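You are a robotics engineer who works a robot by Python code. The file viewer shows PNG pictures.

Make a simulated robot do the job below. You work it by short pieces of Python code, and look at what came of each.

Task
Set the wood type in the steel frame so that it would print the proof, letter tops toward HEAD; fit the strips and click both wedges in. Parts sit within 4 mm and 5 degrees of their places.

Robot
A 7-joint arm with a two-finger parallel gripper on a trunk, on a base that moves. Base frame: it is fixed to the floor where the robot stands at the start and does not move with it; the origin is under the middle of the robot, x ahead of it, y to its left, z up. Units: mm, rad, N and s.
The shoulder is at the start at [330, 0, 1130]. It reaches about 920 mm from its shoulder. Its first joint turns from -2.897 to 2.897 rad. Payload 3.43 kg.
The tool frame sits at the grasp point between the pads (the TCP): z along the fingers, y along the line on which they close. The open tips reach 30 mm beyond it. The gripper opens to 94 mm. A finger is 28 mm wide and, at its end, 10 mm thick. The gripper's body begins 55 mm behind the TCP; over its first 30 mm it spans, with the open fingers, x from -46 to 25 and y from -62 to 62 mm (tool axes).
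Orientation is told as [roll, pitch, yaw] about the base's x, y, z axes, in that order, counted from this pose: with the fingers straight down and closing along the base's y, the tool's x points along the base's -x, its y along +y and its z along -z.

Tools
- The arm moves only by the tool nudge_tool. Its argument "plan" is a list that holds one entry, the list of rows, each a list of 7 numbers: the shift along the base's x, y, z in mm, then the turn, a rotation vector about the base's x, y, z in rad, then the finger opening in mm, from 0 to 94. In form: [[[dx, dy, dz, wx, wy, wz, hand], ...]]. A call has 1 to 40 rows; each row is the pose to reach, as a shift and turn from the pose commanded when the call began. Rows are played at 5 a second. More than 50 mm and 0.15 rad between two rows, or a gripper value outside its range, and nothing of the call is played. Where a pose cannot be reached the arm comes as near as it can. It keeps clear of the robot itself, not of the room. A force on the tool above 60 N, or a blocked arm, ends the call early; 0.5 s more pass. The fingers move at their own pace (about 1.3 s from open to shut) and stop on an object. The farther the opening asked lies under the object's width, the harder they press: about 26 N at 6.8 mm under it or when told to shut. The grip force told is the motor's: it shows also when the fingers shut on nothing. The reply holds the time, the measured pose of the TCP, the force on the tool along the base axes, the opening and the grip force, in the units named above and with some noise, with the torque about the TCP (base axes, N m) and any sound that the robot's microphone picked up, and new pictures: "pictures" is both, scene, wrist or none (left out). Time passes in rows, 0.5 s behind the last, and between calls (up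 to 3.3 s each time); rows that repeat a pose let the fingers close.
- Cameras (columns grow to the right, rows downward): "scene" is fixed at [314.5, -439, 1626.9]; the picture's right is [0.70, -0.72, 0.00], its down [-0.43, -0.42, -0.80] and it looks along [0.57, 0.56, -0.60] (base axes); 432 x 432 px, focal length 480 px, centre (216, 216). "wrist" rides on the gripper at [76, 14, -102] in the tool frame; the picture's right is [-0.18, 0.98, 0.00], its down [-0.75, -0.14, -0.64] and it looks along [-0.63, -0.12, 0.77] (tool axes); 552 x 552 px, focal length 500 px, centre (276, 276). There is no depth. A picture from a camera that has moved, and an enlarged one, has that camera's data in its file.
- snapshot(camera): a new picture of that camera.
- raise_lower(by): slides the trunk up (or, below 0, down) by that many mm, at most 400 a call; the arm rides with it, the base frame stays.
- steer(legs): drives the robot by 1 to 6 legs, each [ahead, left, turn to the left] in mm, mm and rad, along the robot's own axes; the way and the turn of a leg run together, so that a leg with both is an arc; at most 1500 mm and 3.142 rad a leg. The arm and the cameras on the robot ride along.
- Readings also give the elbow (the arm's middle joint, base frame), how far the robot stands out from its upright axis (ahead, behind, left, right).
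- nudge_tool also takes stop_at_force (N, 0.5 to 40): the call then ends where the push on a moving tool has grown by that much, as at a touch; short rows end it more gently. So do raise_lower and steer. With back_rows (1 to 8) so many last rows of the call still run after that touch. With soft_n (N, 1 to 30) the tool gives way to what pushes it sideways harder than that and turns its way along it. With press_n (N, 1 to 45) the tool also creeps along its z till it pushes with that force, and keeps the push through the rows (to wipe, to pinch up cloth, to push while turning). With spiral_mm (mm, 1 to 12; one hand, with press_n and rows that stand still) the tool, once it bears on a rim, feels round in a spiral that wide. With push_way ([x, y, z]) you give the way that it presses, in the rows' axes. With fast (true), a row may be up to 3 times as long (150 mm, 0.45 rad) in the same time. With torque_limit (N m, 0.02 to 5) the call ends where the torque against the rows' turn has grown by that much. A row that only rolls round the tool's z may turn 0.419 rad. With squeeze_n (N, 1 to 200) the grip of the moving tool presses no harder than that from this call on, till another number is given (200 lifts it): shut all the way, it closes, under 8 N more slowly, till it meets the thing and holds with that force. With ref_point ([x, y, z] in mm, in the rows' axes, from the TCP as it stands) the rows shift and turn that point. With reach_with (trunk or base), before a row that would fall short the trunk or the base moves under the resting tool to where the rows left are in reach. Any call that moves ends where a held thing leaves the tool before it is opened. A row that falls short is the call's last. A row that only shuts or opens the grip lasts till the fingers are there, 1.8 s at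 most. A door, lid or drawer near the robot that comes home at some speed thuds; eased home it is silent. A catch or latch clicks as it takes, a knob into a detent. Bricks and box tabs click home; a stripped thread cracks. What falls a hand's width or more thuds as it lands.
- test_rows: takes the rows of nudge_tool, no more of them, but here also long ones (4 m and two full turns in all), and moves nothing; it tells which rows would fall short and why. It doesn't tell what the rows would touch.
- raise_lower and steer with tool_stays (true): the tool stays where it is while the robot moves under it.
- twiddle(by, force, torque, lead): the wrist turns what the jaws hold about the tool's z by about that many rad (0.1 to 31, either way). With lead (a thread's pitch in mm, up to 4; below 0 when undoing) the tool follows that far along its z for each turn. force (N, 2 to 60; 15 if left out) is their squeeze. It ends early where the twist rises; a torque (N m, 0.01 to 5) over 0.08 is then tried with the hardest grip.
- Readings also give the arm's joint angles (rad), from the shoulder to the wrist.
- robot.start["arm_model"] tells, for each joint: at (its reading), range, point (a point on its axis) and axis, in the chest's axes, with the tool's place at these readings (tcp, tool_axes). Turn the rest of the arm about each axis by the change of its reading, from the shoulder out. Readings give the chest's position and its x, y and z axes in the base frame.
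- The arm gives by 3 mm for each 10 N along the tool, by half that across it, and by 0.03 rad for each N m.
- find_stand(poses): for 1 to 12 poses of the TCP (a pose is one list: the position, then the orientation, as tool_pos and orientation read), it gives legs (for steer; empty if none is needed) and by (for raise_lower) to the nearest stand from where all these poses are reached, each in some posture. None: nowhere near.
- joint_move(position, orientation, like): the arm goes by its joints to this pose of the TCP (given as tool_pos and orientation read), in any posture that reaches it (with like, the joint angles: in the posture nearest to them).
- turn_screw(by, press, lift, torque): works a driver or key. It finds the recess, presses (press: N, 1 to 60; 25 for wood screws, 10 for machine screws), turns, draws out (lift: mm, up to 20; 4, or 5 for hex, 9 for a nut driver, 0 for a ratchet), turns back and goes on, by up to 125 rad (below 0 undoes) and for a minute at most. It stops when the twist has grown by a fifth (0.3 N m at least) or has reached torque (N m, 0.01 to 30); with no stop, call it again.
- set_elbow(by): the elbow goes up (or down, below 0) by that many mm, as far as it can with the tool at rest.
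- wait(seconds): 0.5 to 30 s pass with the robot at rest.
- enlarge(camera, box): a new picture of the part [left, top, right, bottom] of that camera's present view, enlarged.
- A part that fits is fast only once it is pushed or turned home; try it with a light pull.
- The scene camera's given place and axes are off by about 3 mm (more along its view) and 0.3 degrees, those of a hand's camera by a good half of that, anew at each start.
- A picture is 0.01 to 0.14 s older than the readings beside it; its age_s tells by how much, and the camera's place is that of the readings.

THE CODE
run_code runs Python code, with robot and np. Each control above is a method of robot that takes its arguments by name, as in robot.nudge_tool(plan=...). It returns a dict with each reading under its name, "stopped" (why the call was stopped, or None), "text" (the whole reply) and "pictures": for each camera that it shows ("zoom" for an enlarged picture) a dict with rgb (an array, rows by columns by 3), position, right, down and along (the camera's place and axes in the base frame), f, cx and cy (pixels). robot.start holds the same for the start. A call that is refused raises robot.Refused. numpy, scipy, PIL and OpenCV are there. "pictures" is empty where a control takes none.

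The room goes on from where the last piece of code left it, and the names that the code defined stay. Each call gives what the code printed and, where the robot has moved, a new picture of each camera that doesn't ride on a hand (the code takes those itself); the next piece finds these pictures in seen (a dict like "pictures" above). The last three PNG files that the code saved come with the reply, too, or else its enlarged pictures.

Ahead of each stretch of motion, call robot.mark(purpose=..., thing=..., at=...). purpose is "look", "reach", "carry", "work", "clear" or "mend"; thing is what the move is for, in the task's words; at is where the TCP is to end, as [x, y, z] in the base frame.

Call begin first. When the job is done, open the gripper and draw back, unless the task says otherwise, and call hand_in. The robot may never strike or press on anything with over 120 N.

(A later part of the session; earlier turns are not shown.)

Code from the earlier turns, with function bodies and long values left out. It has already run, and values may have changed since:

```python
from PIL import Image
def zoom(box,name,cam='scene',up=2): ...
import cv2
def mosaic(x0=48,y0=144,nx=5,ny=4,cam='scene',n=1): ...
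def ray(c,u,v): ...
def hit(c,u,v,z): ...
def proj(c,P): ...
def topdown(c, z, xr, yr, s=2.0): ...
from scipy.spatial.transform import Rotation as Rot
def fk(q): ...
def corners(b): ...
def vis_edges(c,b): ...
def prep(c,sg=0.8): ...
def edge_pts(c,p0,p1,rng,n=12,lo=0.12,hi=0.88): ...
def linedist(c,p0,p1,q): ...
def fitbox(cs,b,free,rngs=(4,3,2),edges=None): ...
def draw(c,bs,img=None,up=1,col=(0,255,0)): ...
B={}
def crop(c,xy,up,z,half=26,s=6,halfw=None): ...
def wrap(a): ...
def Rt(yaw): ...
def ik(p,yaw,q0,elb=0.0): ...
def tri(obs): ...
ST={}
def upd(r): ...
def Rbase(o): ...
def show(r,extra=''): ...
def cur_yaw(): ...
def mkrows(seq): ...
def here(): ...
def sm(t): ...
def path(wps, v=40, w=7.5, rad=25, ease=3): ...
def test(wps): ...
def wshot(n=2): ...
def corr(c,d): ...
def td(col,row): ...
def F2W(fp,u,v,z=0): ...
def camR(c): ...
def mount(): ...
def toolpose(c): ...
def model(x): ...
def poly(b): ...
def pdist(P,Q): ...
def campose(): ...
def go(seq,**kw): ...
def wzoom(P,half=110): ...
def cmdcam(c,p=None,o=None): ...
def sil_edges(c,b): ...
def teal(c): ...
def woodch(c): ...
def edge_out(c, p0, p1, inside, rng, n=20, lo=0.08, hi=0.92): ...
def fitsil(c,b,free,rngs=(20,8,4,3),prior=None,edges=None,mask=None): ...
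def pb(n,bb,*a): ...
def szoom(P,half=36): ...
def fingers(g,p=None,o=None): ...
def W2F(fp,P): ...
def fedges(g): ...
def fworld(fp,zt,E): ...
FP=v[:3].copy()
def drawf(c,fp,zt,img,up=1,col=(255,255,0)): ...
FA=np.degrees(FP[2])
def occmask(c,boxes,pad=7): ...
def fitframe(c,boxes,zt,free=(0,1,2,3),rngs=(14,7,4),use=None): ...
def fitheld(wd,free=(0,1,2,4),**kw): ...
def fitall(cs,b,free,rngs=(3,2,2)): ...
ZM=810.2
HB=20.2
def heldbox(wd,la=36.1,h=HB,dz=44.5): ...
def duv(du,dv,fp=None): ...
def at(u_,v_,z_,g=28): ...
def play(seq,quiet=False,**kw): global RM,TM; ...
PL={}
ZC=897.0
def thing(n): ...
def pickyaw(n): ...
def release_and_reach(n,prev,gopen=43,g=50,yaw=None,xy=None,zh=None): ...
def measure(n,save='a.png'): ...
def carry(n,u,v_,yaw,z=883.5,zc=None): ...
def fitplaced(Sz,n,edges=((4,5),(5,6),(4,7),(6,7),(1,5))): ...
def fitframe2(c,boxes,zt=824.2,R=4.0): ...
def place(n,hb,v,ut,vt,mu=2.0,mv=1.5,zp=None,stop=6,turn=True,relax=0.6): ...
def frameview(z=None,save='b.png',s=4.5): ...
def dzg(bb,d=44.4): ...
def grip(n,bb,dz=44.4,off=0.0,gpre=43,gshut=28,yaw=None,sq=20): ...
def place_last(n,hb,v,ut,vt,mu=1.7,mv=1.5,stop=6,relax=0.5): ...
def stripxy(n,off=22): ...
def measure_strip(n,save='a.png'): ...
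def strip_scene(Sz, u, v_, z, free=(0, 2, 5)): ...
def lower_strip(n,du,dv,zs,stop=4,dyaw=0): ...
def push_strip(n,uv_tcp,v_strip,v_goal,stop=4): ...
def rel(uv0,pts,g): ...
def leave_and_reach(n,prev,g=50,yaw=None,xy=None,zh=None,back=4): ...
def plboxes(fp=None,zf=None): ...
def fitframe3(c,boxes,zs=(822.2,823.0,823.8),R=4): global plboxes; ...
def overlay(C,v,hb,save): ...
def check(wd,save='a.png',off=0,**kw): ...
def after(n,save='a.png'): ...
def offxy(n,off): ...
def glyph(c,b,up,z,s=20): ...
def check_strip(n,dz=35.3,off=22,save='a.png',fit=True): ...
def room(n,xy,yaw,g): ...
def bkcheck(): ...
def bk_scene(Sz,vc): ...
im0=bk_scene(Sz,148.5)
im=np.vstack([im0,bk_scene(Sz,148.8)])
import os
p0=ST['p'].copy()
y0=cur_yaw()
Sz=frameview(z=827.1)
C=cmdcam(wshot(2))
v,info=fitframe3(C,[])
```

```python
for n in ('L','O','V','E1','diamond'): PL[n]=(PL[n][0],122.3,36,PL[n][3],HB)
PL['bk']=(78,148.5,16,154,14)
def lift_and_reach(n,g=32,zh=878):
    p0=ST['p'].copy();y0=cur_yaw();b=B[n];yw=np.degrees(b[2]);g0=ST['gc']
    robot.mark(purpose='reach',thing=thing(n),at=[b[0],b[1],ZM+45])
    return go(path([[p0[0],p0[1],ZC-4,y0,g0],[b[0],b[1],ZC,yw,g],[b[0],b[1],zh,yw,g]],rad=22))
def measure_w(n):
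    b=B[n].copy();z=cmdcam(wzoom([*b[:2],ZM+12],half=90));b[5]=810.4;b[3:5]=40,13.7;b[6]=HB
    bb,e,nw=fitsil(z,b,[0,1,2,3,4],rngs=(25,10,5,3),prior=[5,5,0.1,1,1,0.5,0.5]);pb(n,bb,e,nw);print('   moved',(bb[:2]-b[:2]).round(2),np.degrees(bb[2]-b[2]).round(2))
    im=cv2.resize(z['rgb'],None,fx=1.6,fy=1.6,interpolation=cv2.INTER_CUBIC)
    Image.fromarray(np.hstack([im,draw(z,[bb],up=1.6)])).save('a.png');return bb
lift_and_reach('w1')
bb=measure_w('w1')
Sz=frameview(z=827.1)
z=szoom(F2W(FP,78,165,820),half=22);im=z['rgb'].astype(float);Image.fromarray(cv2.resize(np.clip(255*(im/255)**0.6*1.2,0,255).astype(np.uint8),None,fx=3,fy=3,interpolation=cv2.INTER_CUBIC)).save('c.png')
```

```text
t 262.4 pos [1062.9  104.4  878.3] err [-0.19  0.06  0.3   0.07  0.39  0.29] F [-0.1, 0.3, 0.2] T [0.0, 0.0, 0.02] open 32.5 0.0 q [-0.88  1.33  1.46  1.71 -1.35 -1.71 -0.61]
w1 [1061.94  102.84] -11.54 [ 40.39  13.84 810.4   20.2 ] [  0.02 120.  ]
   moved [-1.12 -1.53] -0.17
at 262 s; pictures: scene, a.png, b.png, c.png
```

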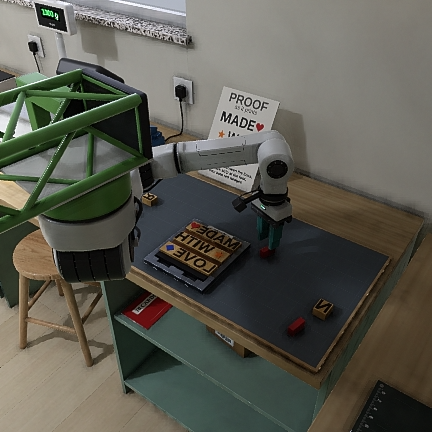

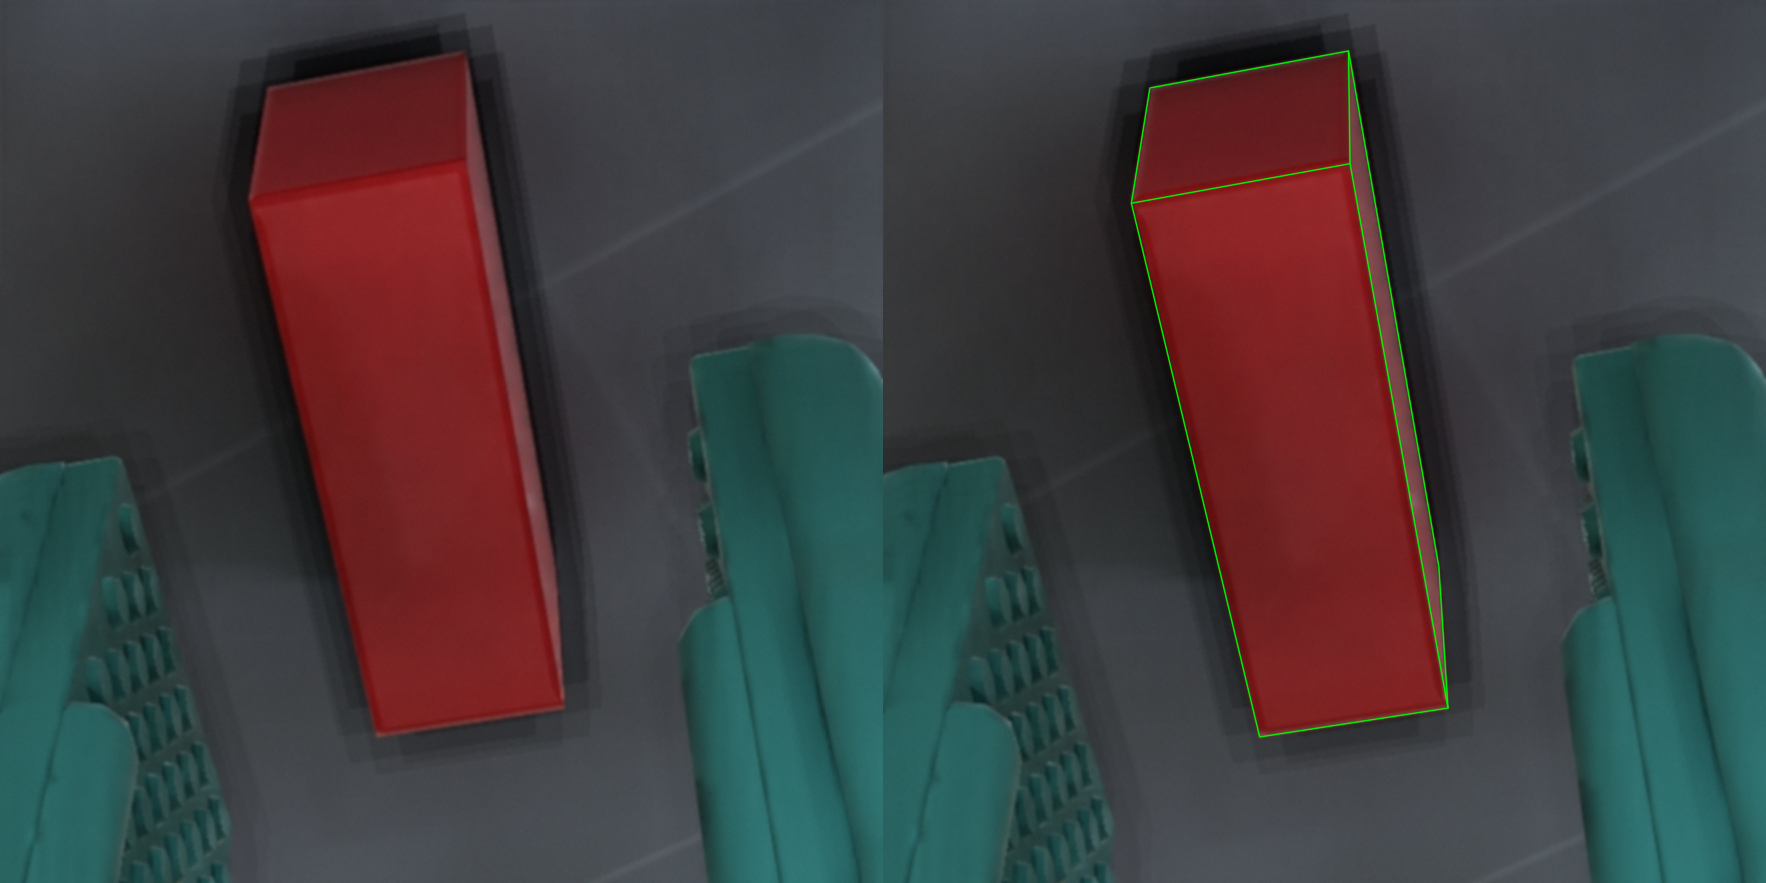

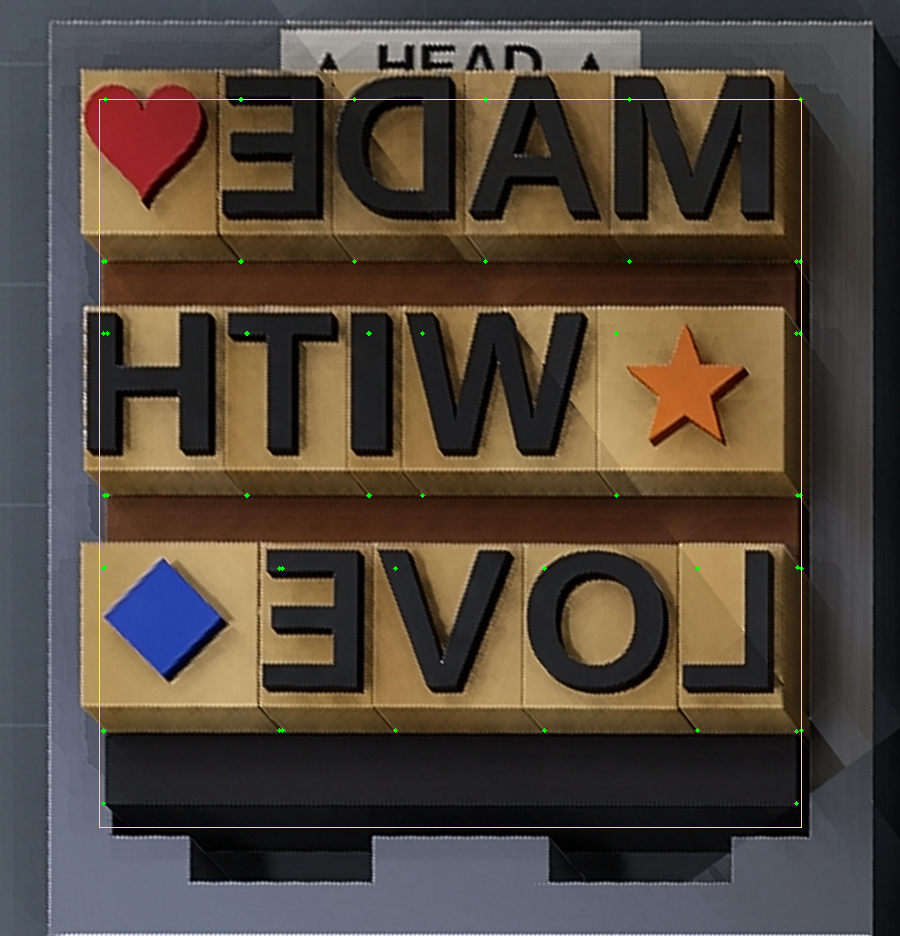

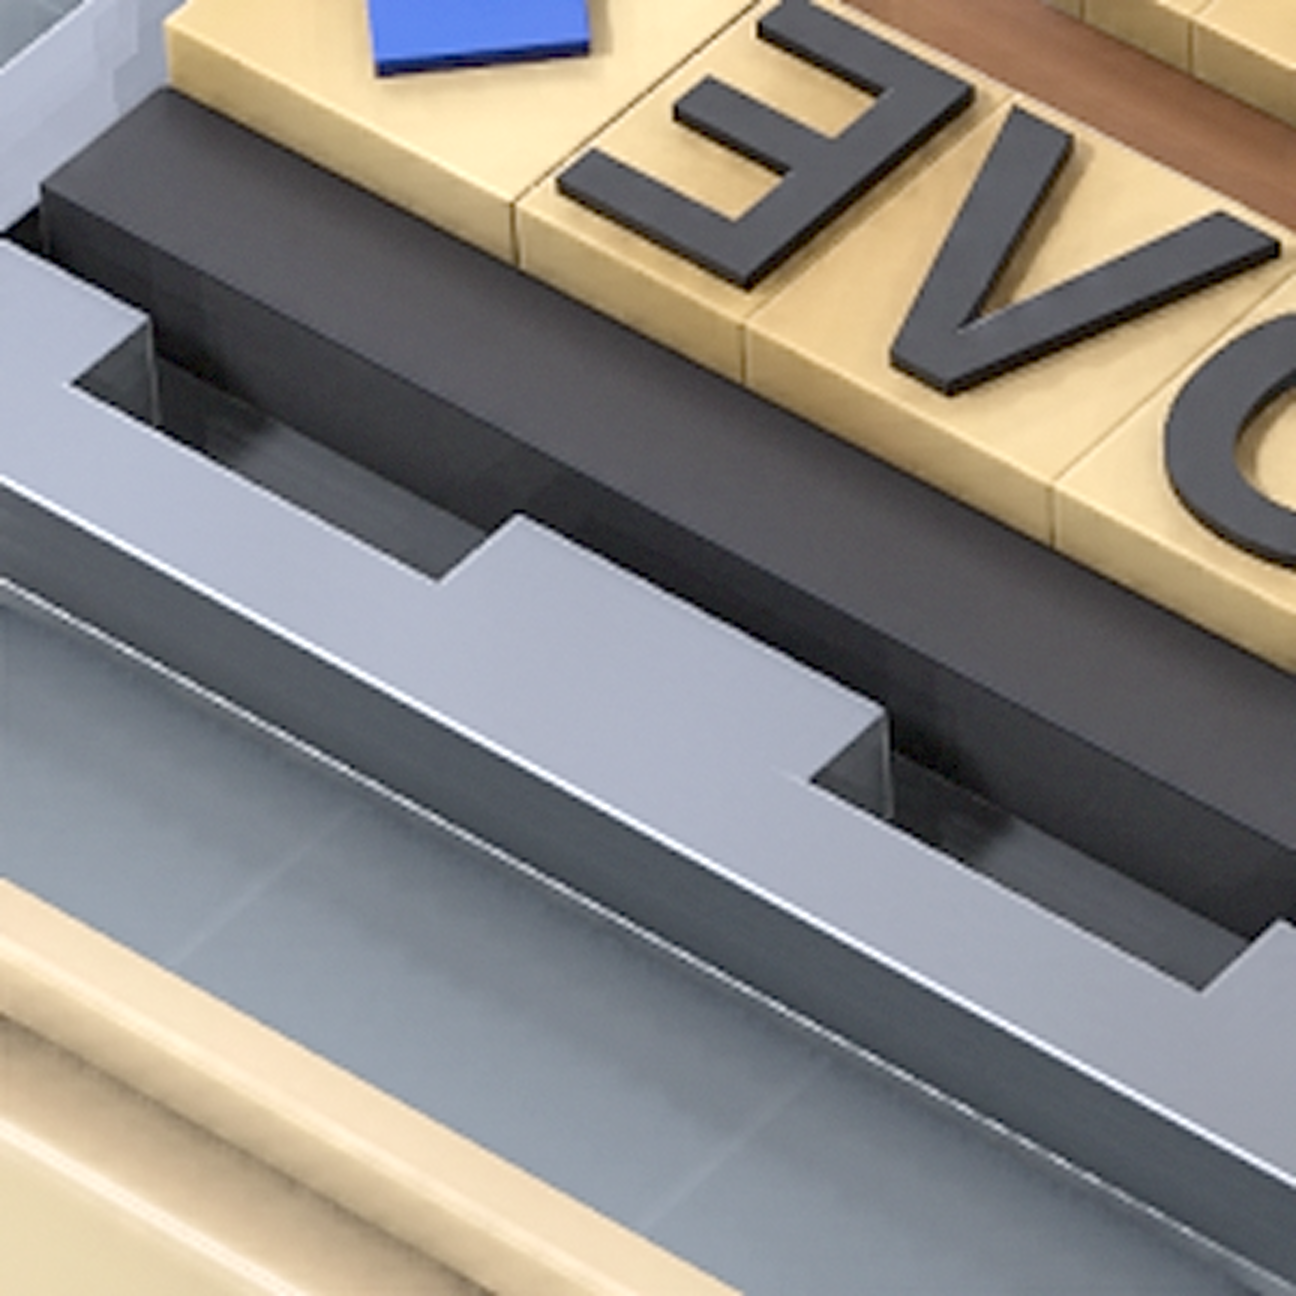

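```python
ST['o']=(Rot.from_rotvec(np.radians([0.08,0.05,0.1]))*Rbase(ST['o'])).as_euler('xyz')
r=grip('w1',bb,dz=45.2,off=0.3,gpre=23,gshut=0,yaw=np.degrees(bb[2]),sq=200)
assert 9<r['opening']<16
carry('w1',37.9,164.6,FA-90,z=875.5)
def check_w(save='a.png',fit=True):
    C=cmdcam(wshot(3));a=ST['o'][2]
    hb=np.array([*ST['p'][:2],a,40.1,13.9,ST['p'][2]-45.5,HB])
    if fit:
        z=cmdcam(wzoom([*hb[:2],hb[5]+12],half=100))
        hb,e,nw=fitsil(z,hb,[0,1,2,5],rngs=(20,8,4,3),prior=[5,0.3,0.004,0.3,1,0.5,0.5])
        ST['inh']=Rbase(ST['o']).inv().apply([*(hb[:2]-ST['p'][:2]),hb[5]-ST['p'][2]]);print('held in tool',ST['inh'].round(2),round(e,2),round(nw))
    else: hb[:2]+=Rbase(ST['o']).apply([*ST['inh'][:2],0])[:2];hb[5]=ST['p'][2]+ST['inh'][2]
    v,info=fitframe3(C,[hb],zs=(822.2,823,823.8,824.6));print(info)
    print('centre in frame',W2F(v,hb[:2]).round(2),'yaw',round(wrap(np.degrees(hb[2]-v[2])*2+180)/2,2),'bottom over rim',round(hb[5]-v[3],2))
    overlay(C,v,hb,save);return hb,v,C
hb,v,C=check_w()
def wscene(u,save='b.png'):
    z=szoom(F2W(FP,u,165,828),half=15);im=z['rgb'].astype(float)
    img=cv2.resize(np.clip(255*(im/255)**0.6*1.2,0,255).astype(np.uint8),None,fx=2.5,fy=2.5,interpolation=cv2.INTER_CUBIC)
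    Image.fromarray(img).save(save);return z
zs_=wscene(38)
```

```text
t 264.0 pos [1062.9  102.8  856. ] err [ 0.69 -0.01  0.27 -0.26  0.03 -0.11] F [0.2, 0.1, 0.2] T [0.01, -0.02, 0.0] open 12.7 26.0 q [-0.88  1.3   1.49  1.71 -1.31 -1.68 -0.59]
t 267.3 pos [861.4 176.2 874.3] err [ 0.22 -1.59 -1.2   0.31  0.22 -0.15] F [-0.6, -0.4, -0.8] T [0.01, -0.01, -0.01] open 12.6 25.6 q [-1.42  1.35  1.62  2.36 -1.38 -1.69  0.51]
held in tool [ -1.1    0.07 -44.57] 0.15 63
{'z': 823.8, 'd': [0.33, -0.19, -0.01], 'sc': [0.72, 0.79, 0.85, 0.77], 'n': [87, 0, 37]}
centre in frame [ 38.99 164.83] yaw 0.15 bottom over rim 6.95
at 267 s; pictures: scene, a.png, b.png
```

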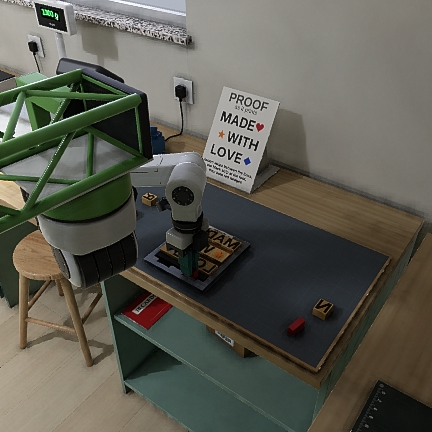

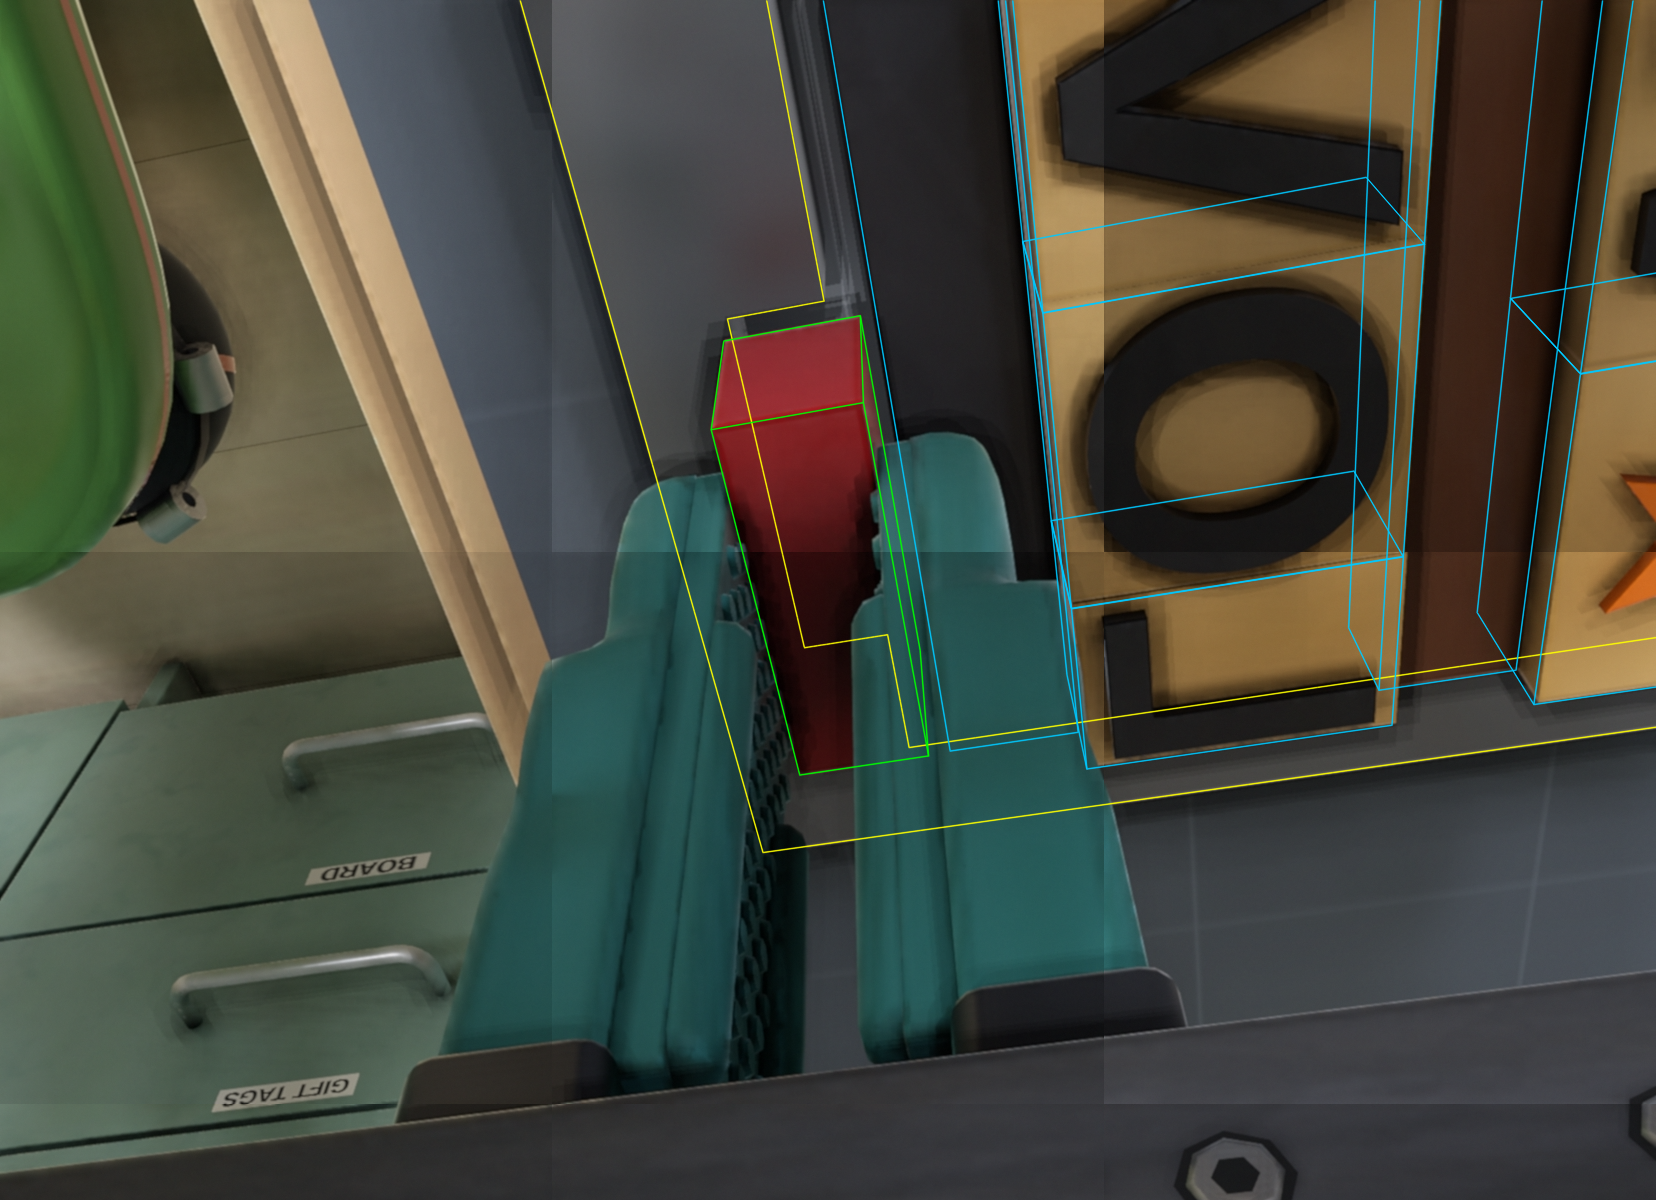

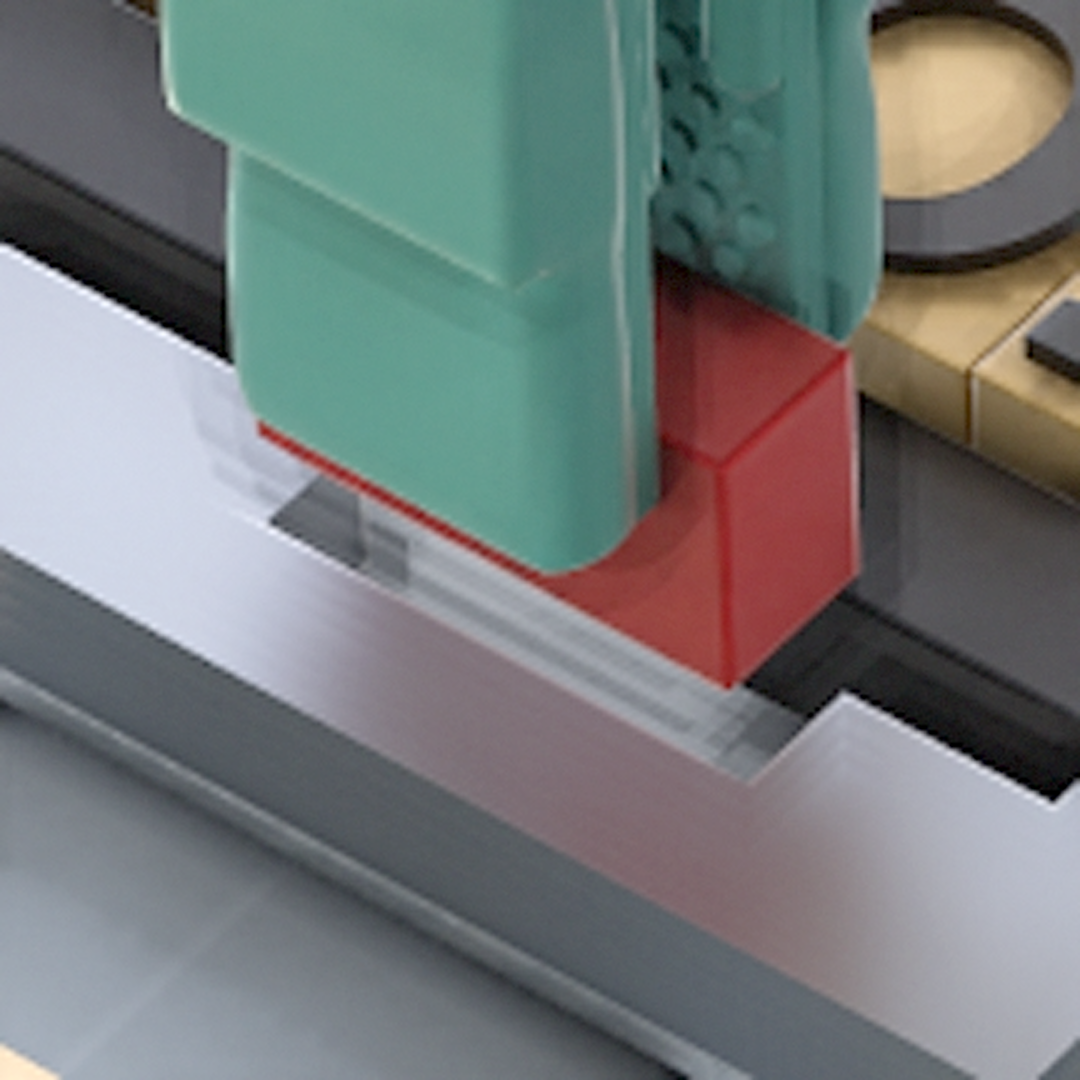

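```python
def onplane_v(c,px,vv):
    d=ray(c,*px);p=np.array(c['position']);a=W2F(FP,p)[1];b_=W2F(FP,p+d)[1];t=(vv-a)/(b_-a);P=p+t*d
    return np.round([W2F(FP,P)[0],P[2]-823.56],2)
print([onplane_v(zs_,np.array(q)/2.5,171.8) for q in ((258,433),(729,689))],[onplane_v(zs_,np.array(q)/2.5,171.95) for q in ((268,523),(752,784))])
z0=ST['p'][2]
robot.mark(purpose='carry',thing='red wedge',at=list(ST['p']+duv(-1,-0.4)+[0,0,-17.5]))
r=go(rel((38.9,164.8),[(38.4,164.7,z0-1.5),(38.0,164.5,z0-3.3),(37.95,164.45,z0-4.8),(37.95,164.4,z0-5.6)],0),stop_at_force=3)
hb,v,C=check_w(fit=False);zs_=wscene(38)
```

```text
[array([58.23,  8.69]), array([18.6 ,  8.27])] [array([57.72,  0.86]), array([16.86,  0.75])]
t 268.4 pos [861.3 177.7 869.8] err [-0.41  1.04  0.06  0.2   0.13 -0.07] F [-0.4, -0.3, -0.9] T [0.01, 0.01, 0.02] open 12.6 26.2 q [-1.42  1.35  1.64  2.35 -1.36 -1.69  0.51]
{'z': 823.8, 'd': [0.09, -1.21, -0.24], 'sc': [0.72, 0.8, 0.82, 0.78], 'n': [84, 0, 34]}
centre in frame [ 39.16 164.09] yaw 0.14 bottom over rim 1.36
at 268 s; pictures: scene, a.png, b.png
```

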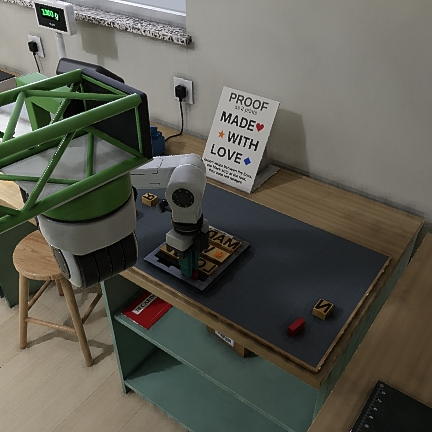

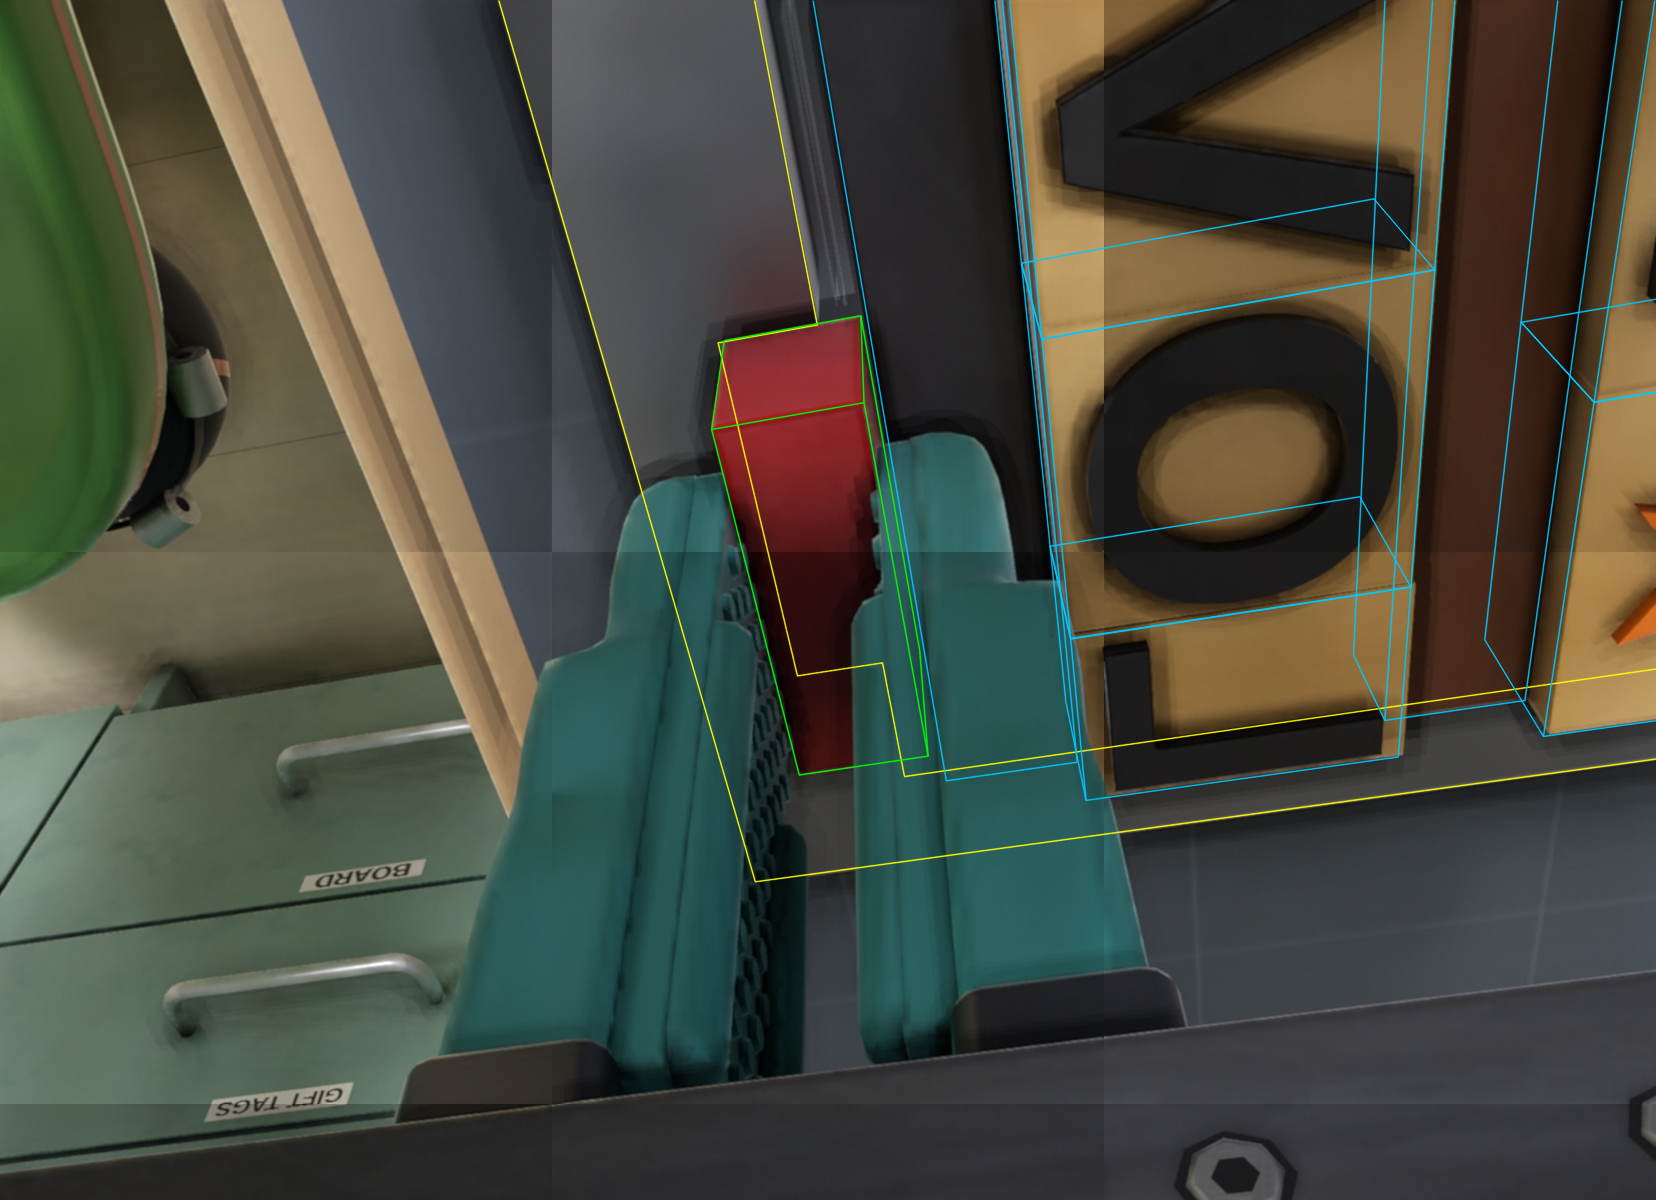

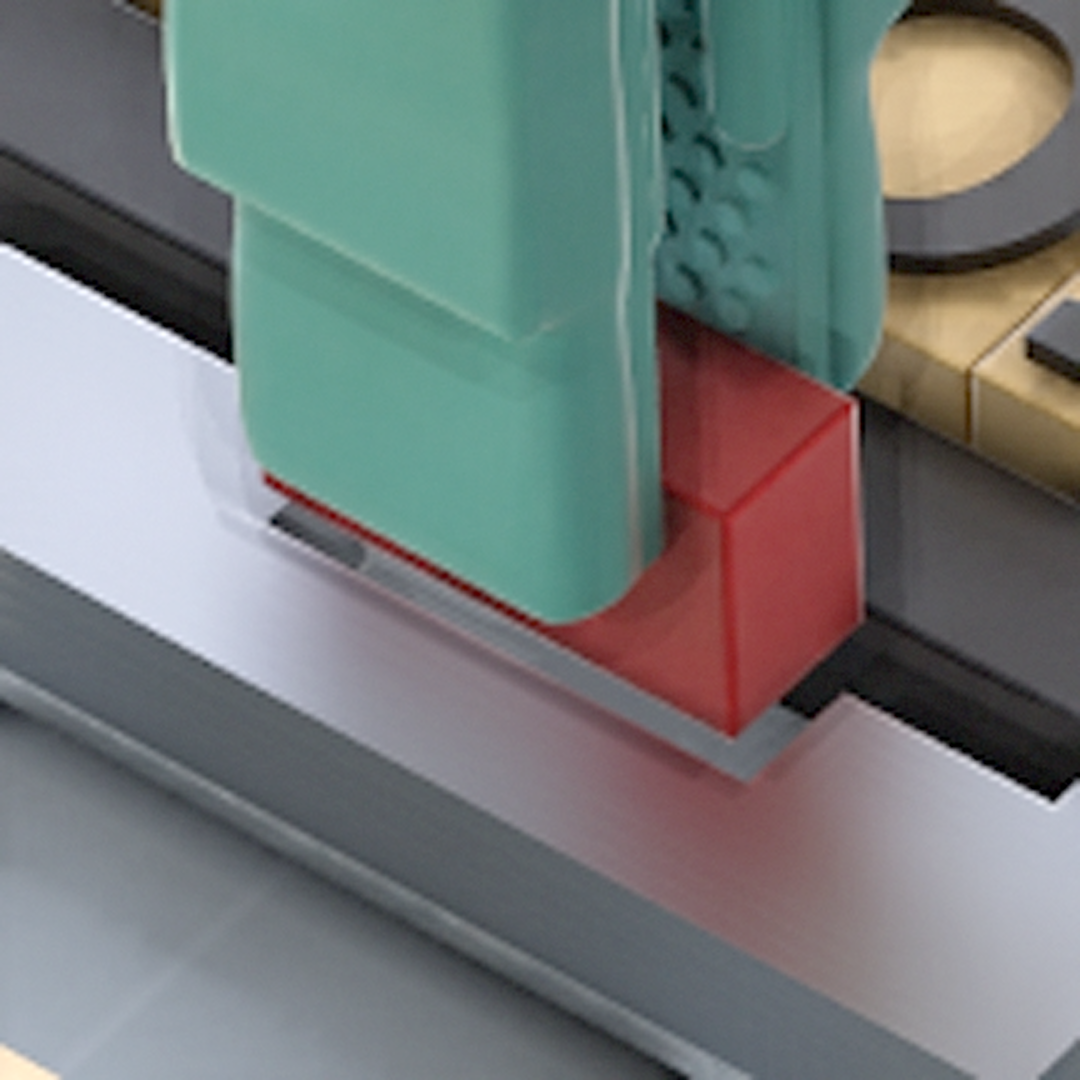

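```python
a=[onplane_v(zs_,np.array(q)/2.5,171.1) for q in ((263,482),(734,739))];print(a)
nb=[W2F(FP,hit(zs_,*(np.array(q)/2.5),823.56)).round(2) for q in ((268,523),(750,783))];print(nb)
du=0.5*((nb[0][0]+nb[1][0])/2-(a[0][0]+a[1][0])/2)+0.5*(37.9-39.16);print('du',du)
z0=ST['p'][2];u0=39.0
robot.mark(purpose='carry',thing='red wedge',at=list(ST['p']+duv(du,0.3)+[0,0,-12]))
pts=[(u0+du*0.6,164.3,z0-0.2),(u0+du,164.4,z0-0.7)]+[(u0+du,164.4,z0-d) for d in (1.5,2.3,3.1,4,5,6.3,7.8,9.2,10.5,11.5,12.3)]
r=go(rel((u0,164.1),pts,0),stop_at_force=5)
hb,v,C=check_w(fit=False);zs_=wscene(38)
```

```text
[array([58.7 ,  3.39]), array([18.94,  2.95])]
[array([ 58.31, 171.29]), array([ 17.5 , 171.38])]
du -1.0874999999999986
t 271.4 pos [861.8 176.7 859.4] err [ 0.3   1.04  1.98 -0.07  0.12 -0.07] F [-1.3, 0.1, 1.5] T [0.03, 0.11, -0.01] open 12.6 26.0 q [-1.43  1.33  1.66  2.35 -1.34 -1.68  0.52]
   >> heard: snap
{'z': 823, 'd': [0.38, -0.28, -0.02], 'sc': [0.83, 0.89, 0.86, 0.75], 'n': [75, 0, 33]}
centre in frame [ 37.31 164.75] yaw 0.01 bottom over rim -9.91
at 271 s; pictures: scene, a.png, b.png
```

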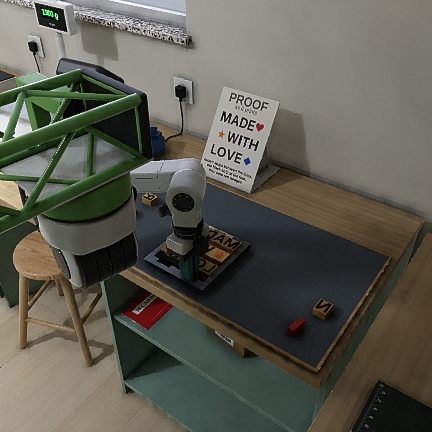

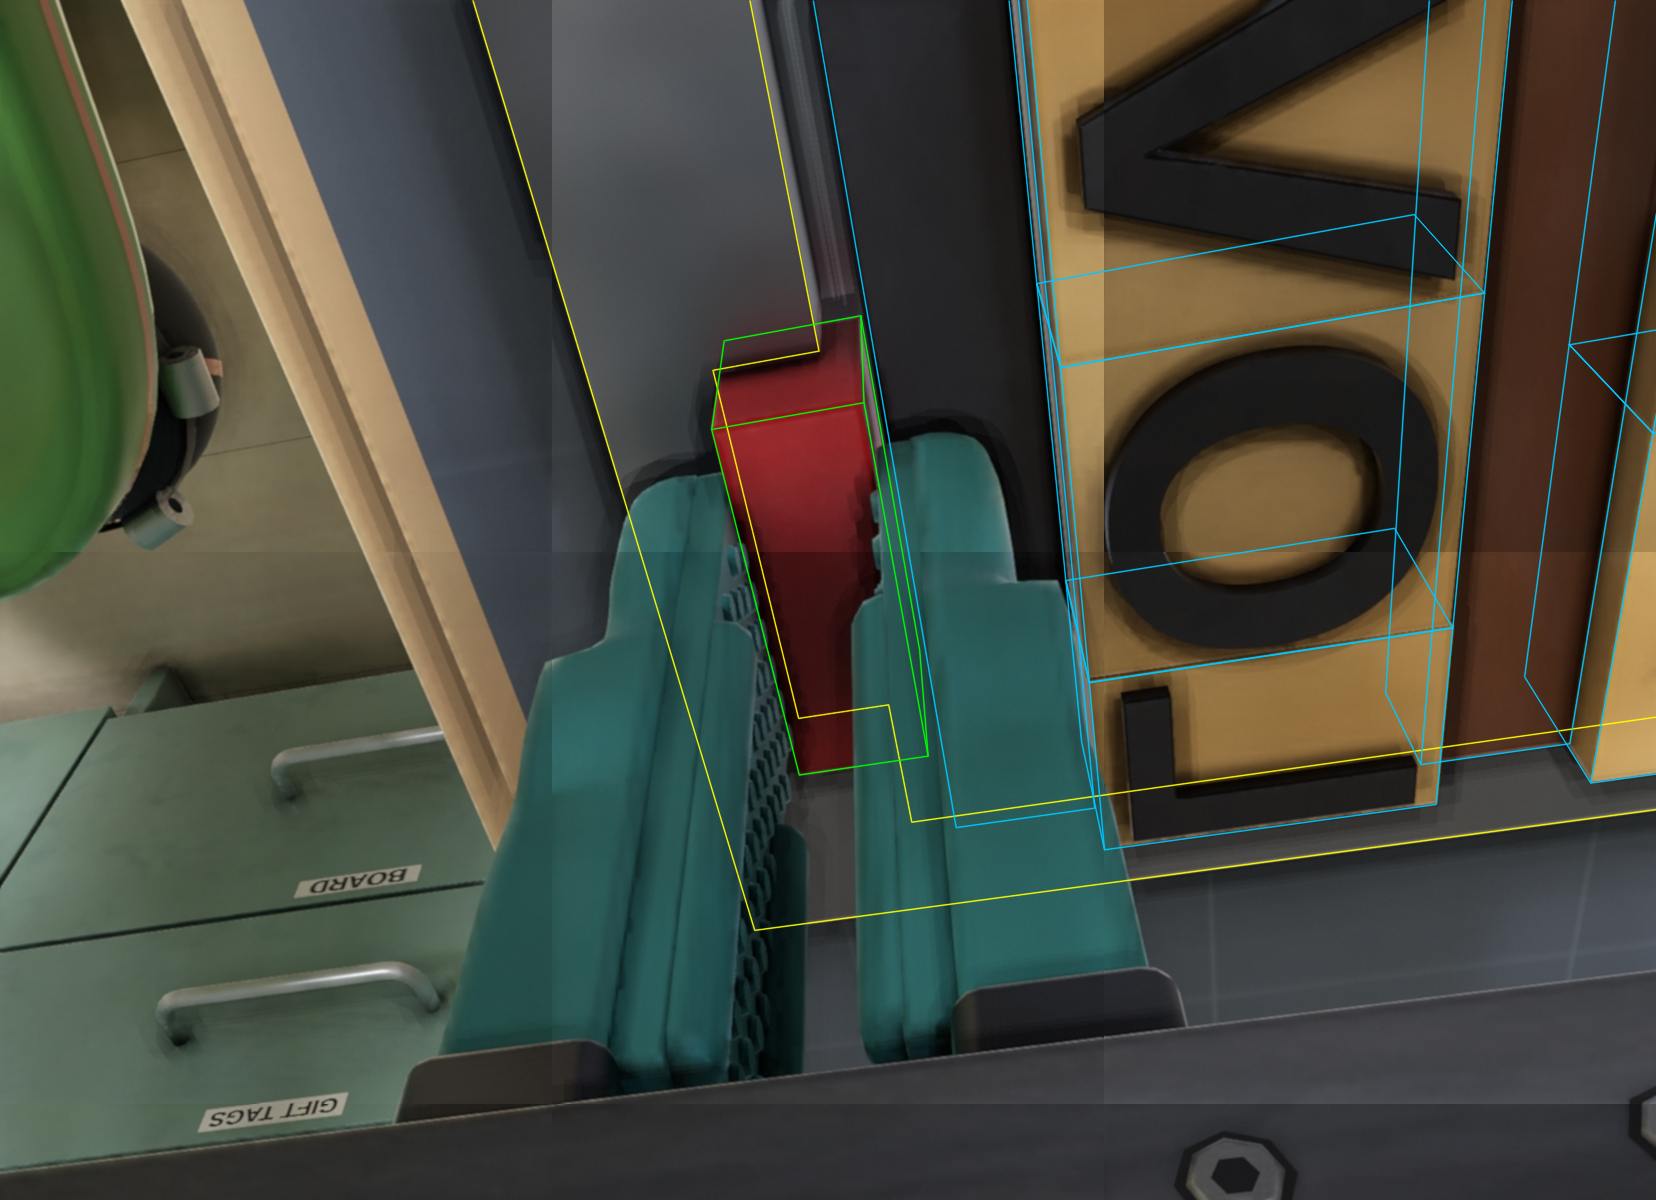

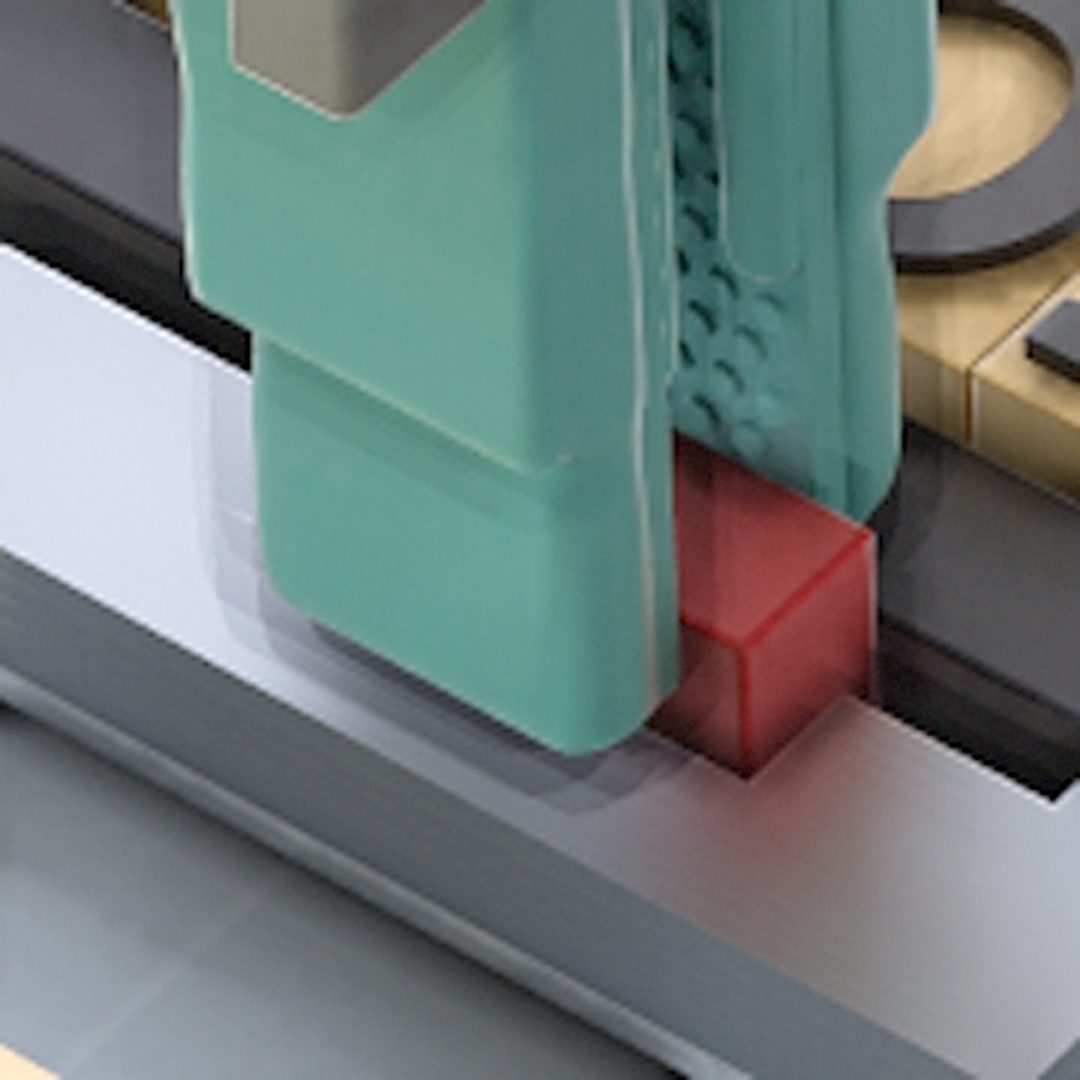

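```python
def press_and_pull():
    p0=ST['p'].copy();y0=cur_yaw();fz=ST['r']['wrist_force'][2];zn=p0[2]+max(fz,0)*0.3
    robot.mark(purpose='work',thing='red wedge',at=[p0[0],p0[1],zn-2.5])
    P_save=ST['P'].copy();ST['P']=np.zeros(3)
    r1=go([np.r_[p0[:2],zn-d,y0,0] for d in (1.3,2.2,2.5)])
    r2=go([np.r_[p0[:2],zn+d,y0,0] for d in (-1.2,0,0.8,1.3)])
    ST['P']=P_save
    return zn
zn=press_and_pull()
zs_=wscene(38)
```

```text
t 272.1 pos [861.8 176.7 859.4] err [ 0.27  0.9   3.8   0.02  0.13 -0.05] F [-3.1, 2.6, 7.1] T [0.08, 0.13, 0.02] open 12.6 26.3 q [-1.43  1.33  1.66  2.35 -1.34 -1.68  0.52]
t 273.0 pos [861.7 176.7 859.4] err [ 0.18  0.95  0.03 -0.1   0.05 -0.06] F [-0.7, -0.6, -1.8] T [-0.03, 0.06, -0.02] open 12.6 25.9 q [-1.43  1.33  1.66  2.35 -1.34 -1.68  0.52]
at 273 s; pictures: scene, b.png
```

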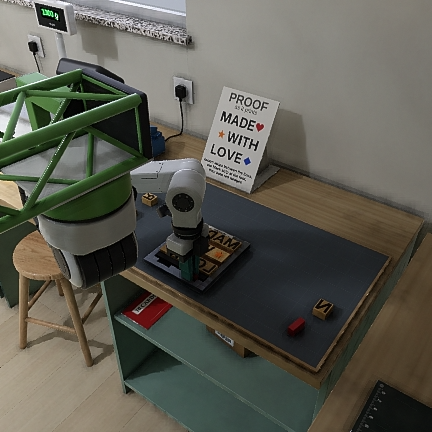

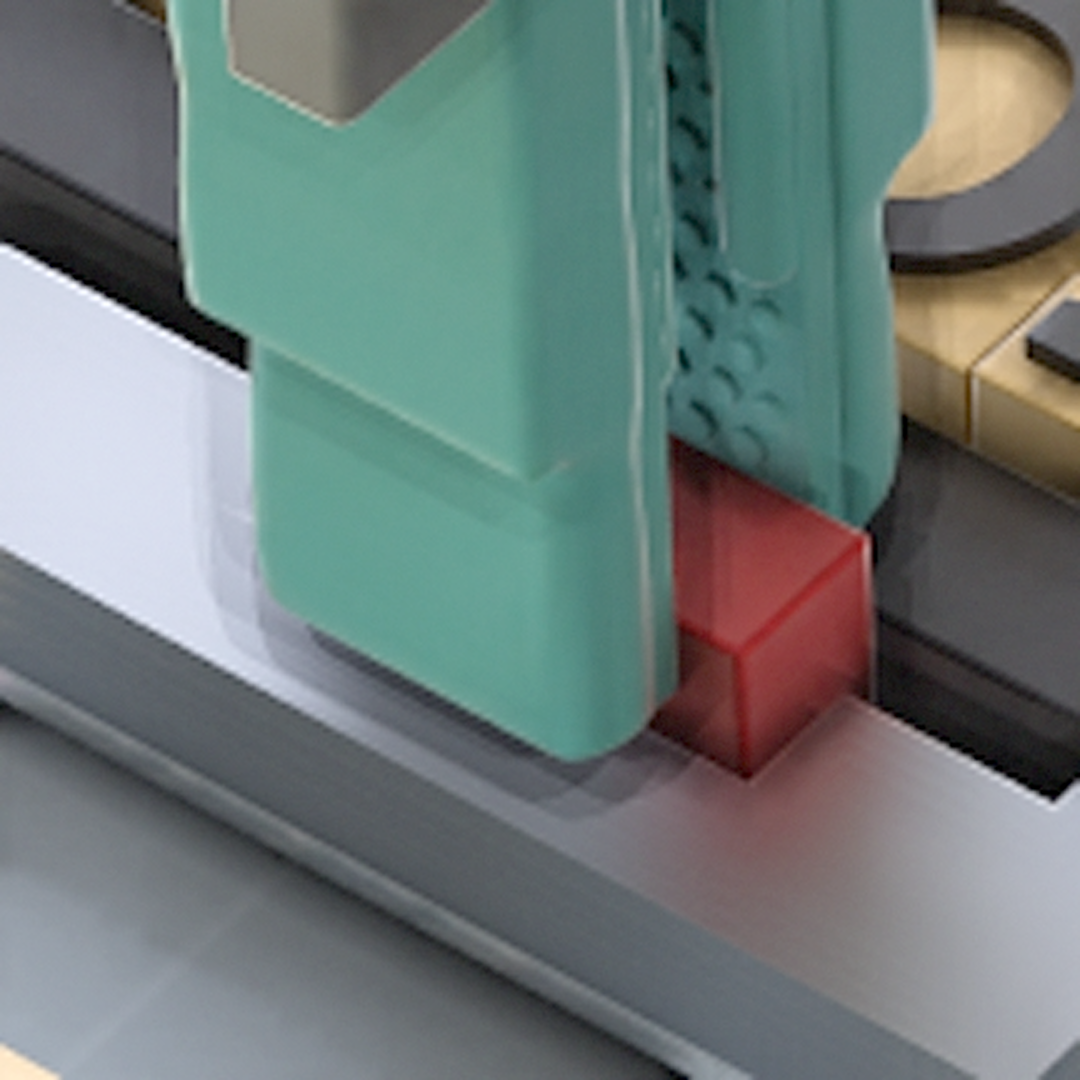

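```python
p0=ST['p'].copy();y0=cur_yaw();P_save=ST['P'].copy();ST['P']=np.zeros(3)
robot.mark(purpose='work',thing='red wedge',at=[p0[0],p0[1],p0[2]+1])
r=go([np.r_[p0[:2],p0[2]+d,y0,0] for d in (0.6,1.0)]);ST['P']=P_save
zs_=wscene(38)
```

```text
t 273.5 pos [861.7 176.8 859.5] err [ 0.18  0.99 -0.96 -0.11  0.04 -0.07] F [-0.2, -1.3, -5.0] T [0.02, 0.04, 0.01] open 12.6 25.8 q [-1.43  1.33  1.66  2.35 -1.34 -1.68  0.52]
at 274 s; pictures: scene, b.png
```

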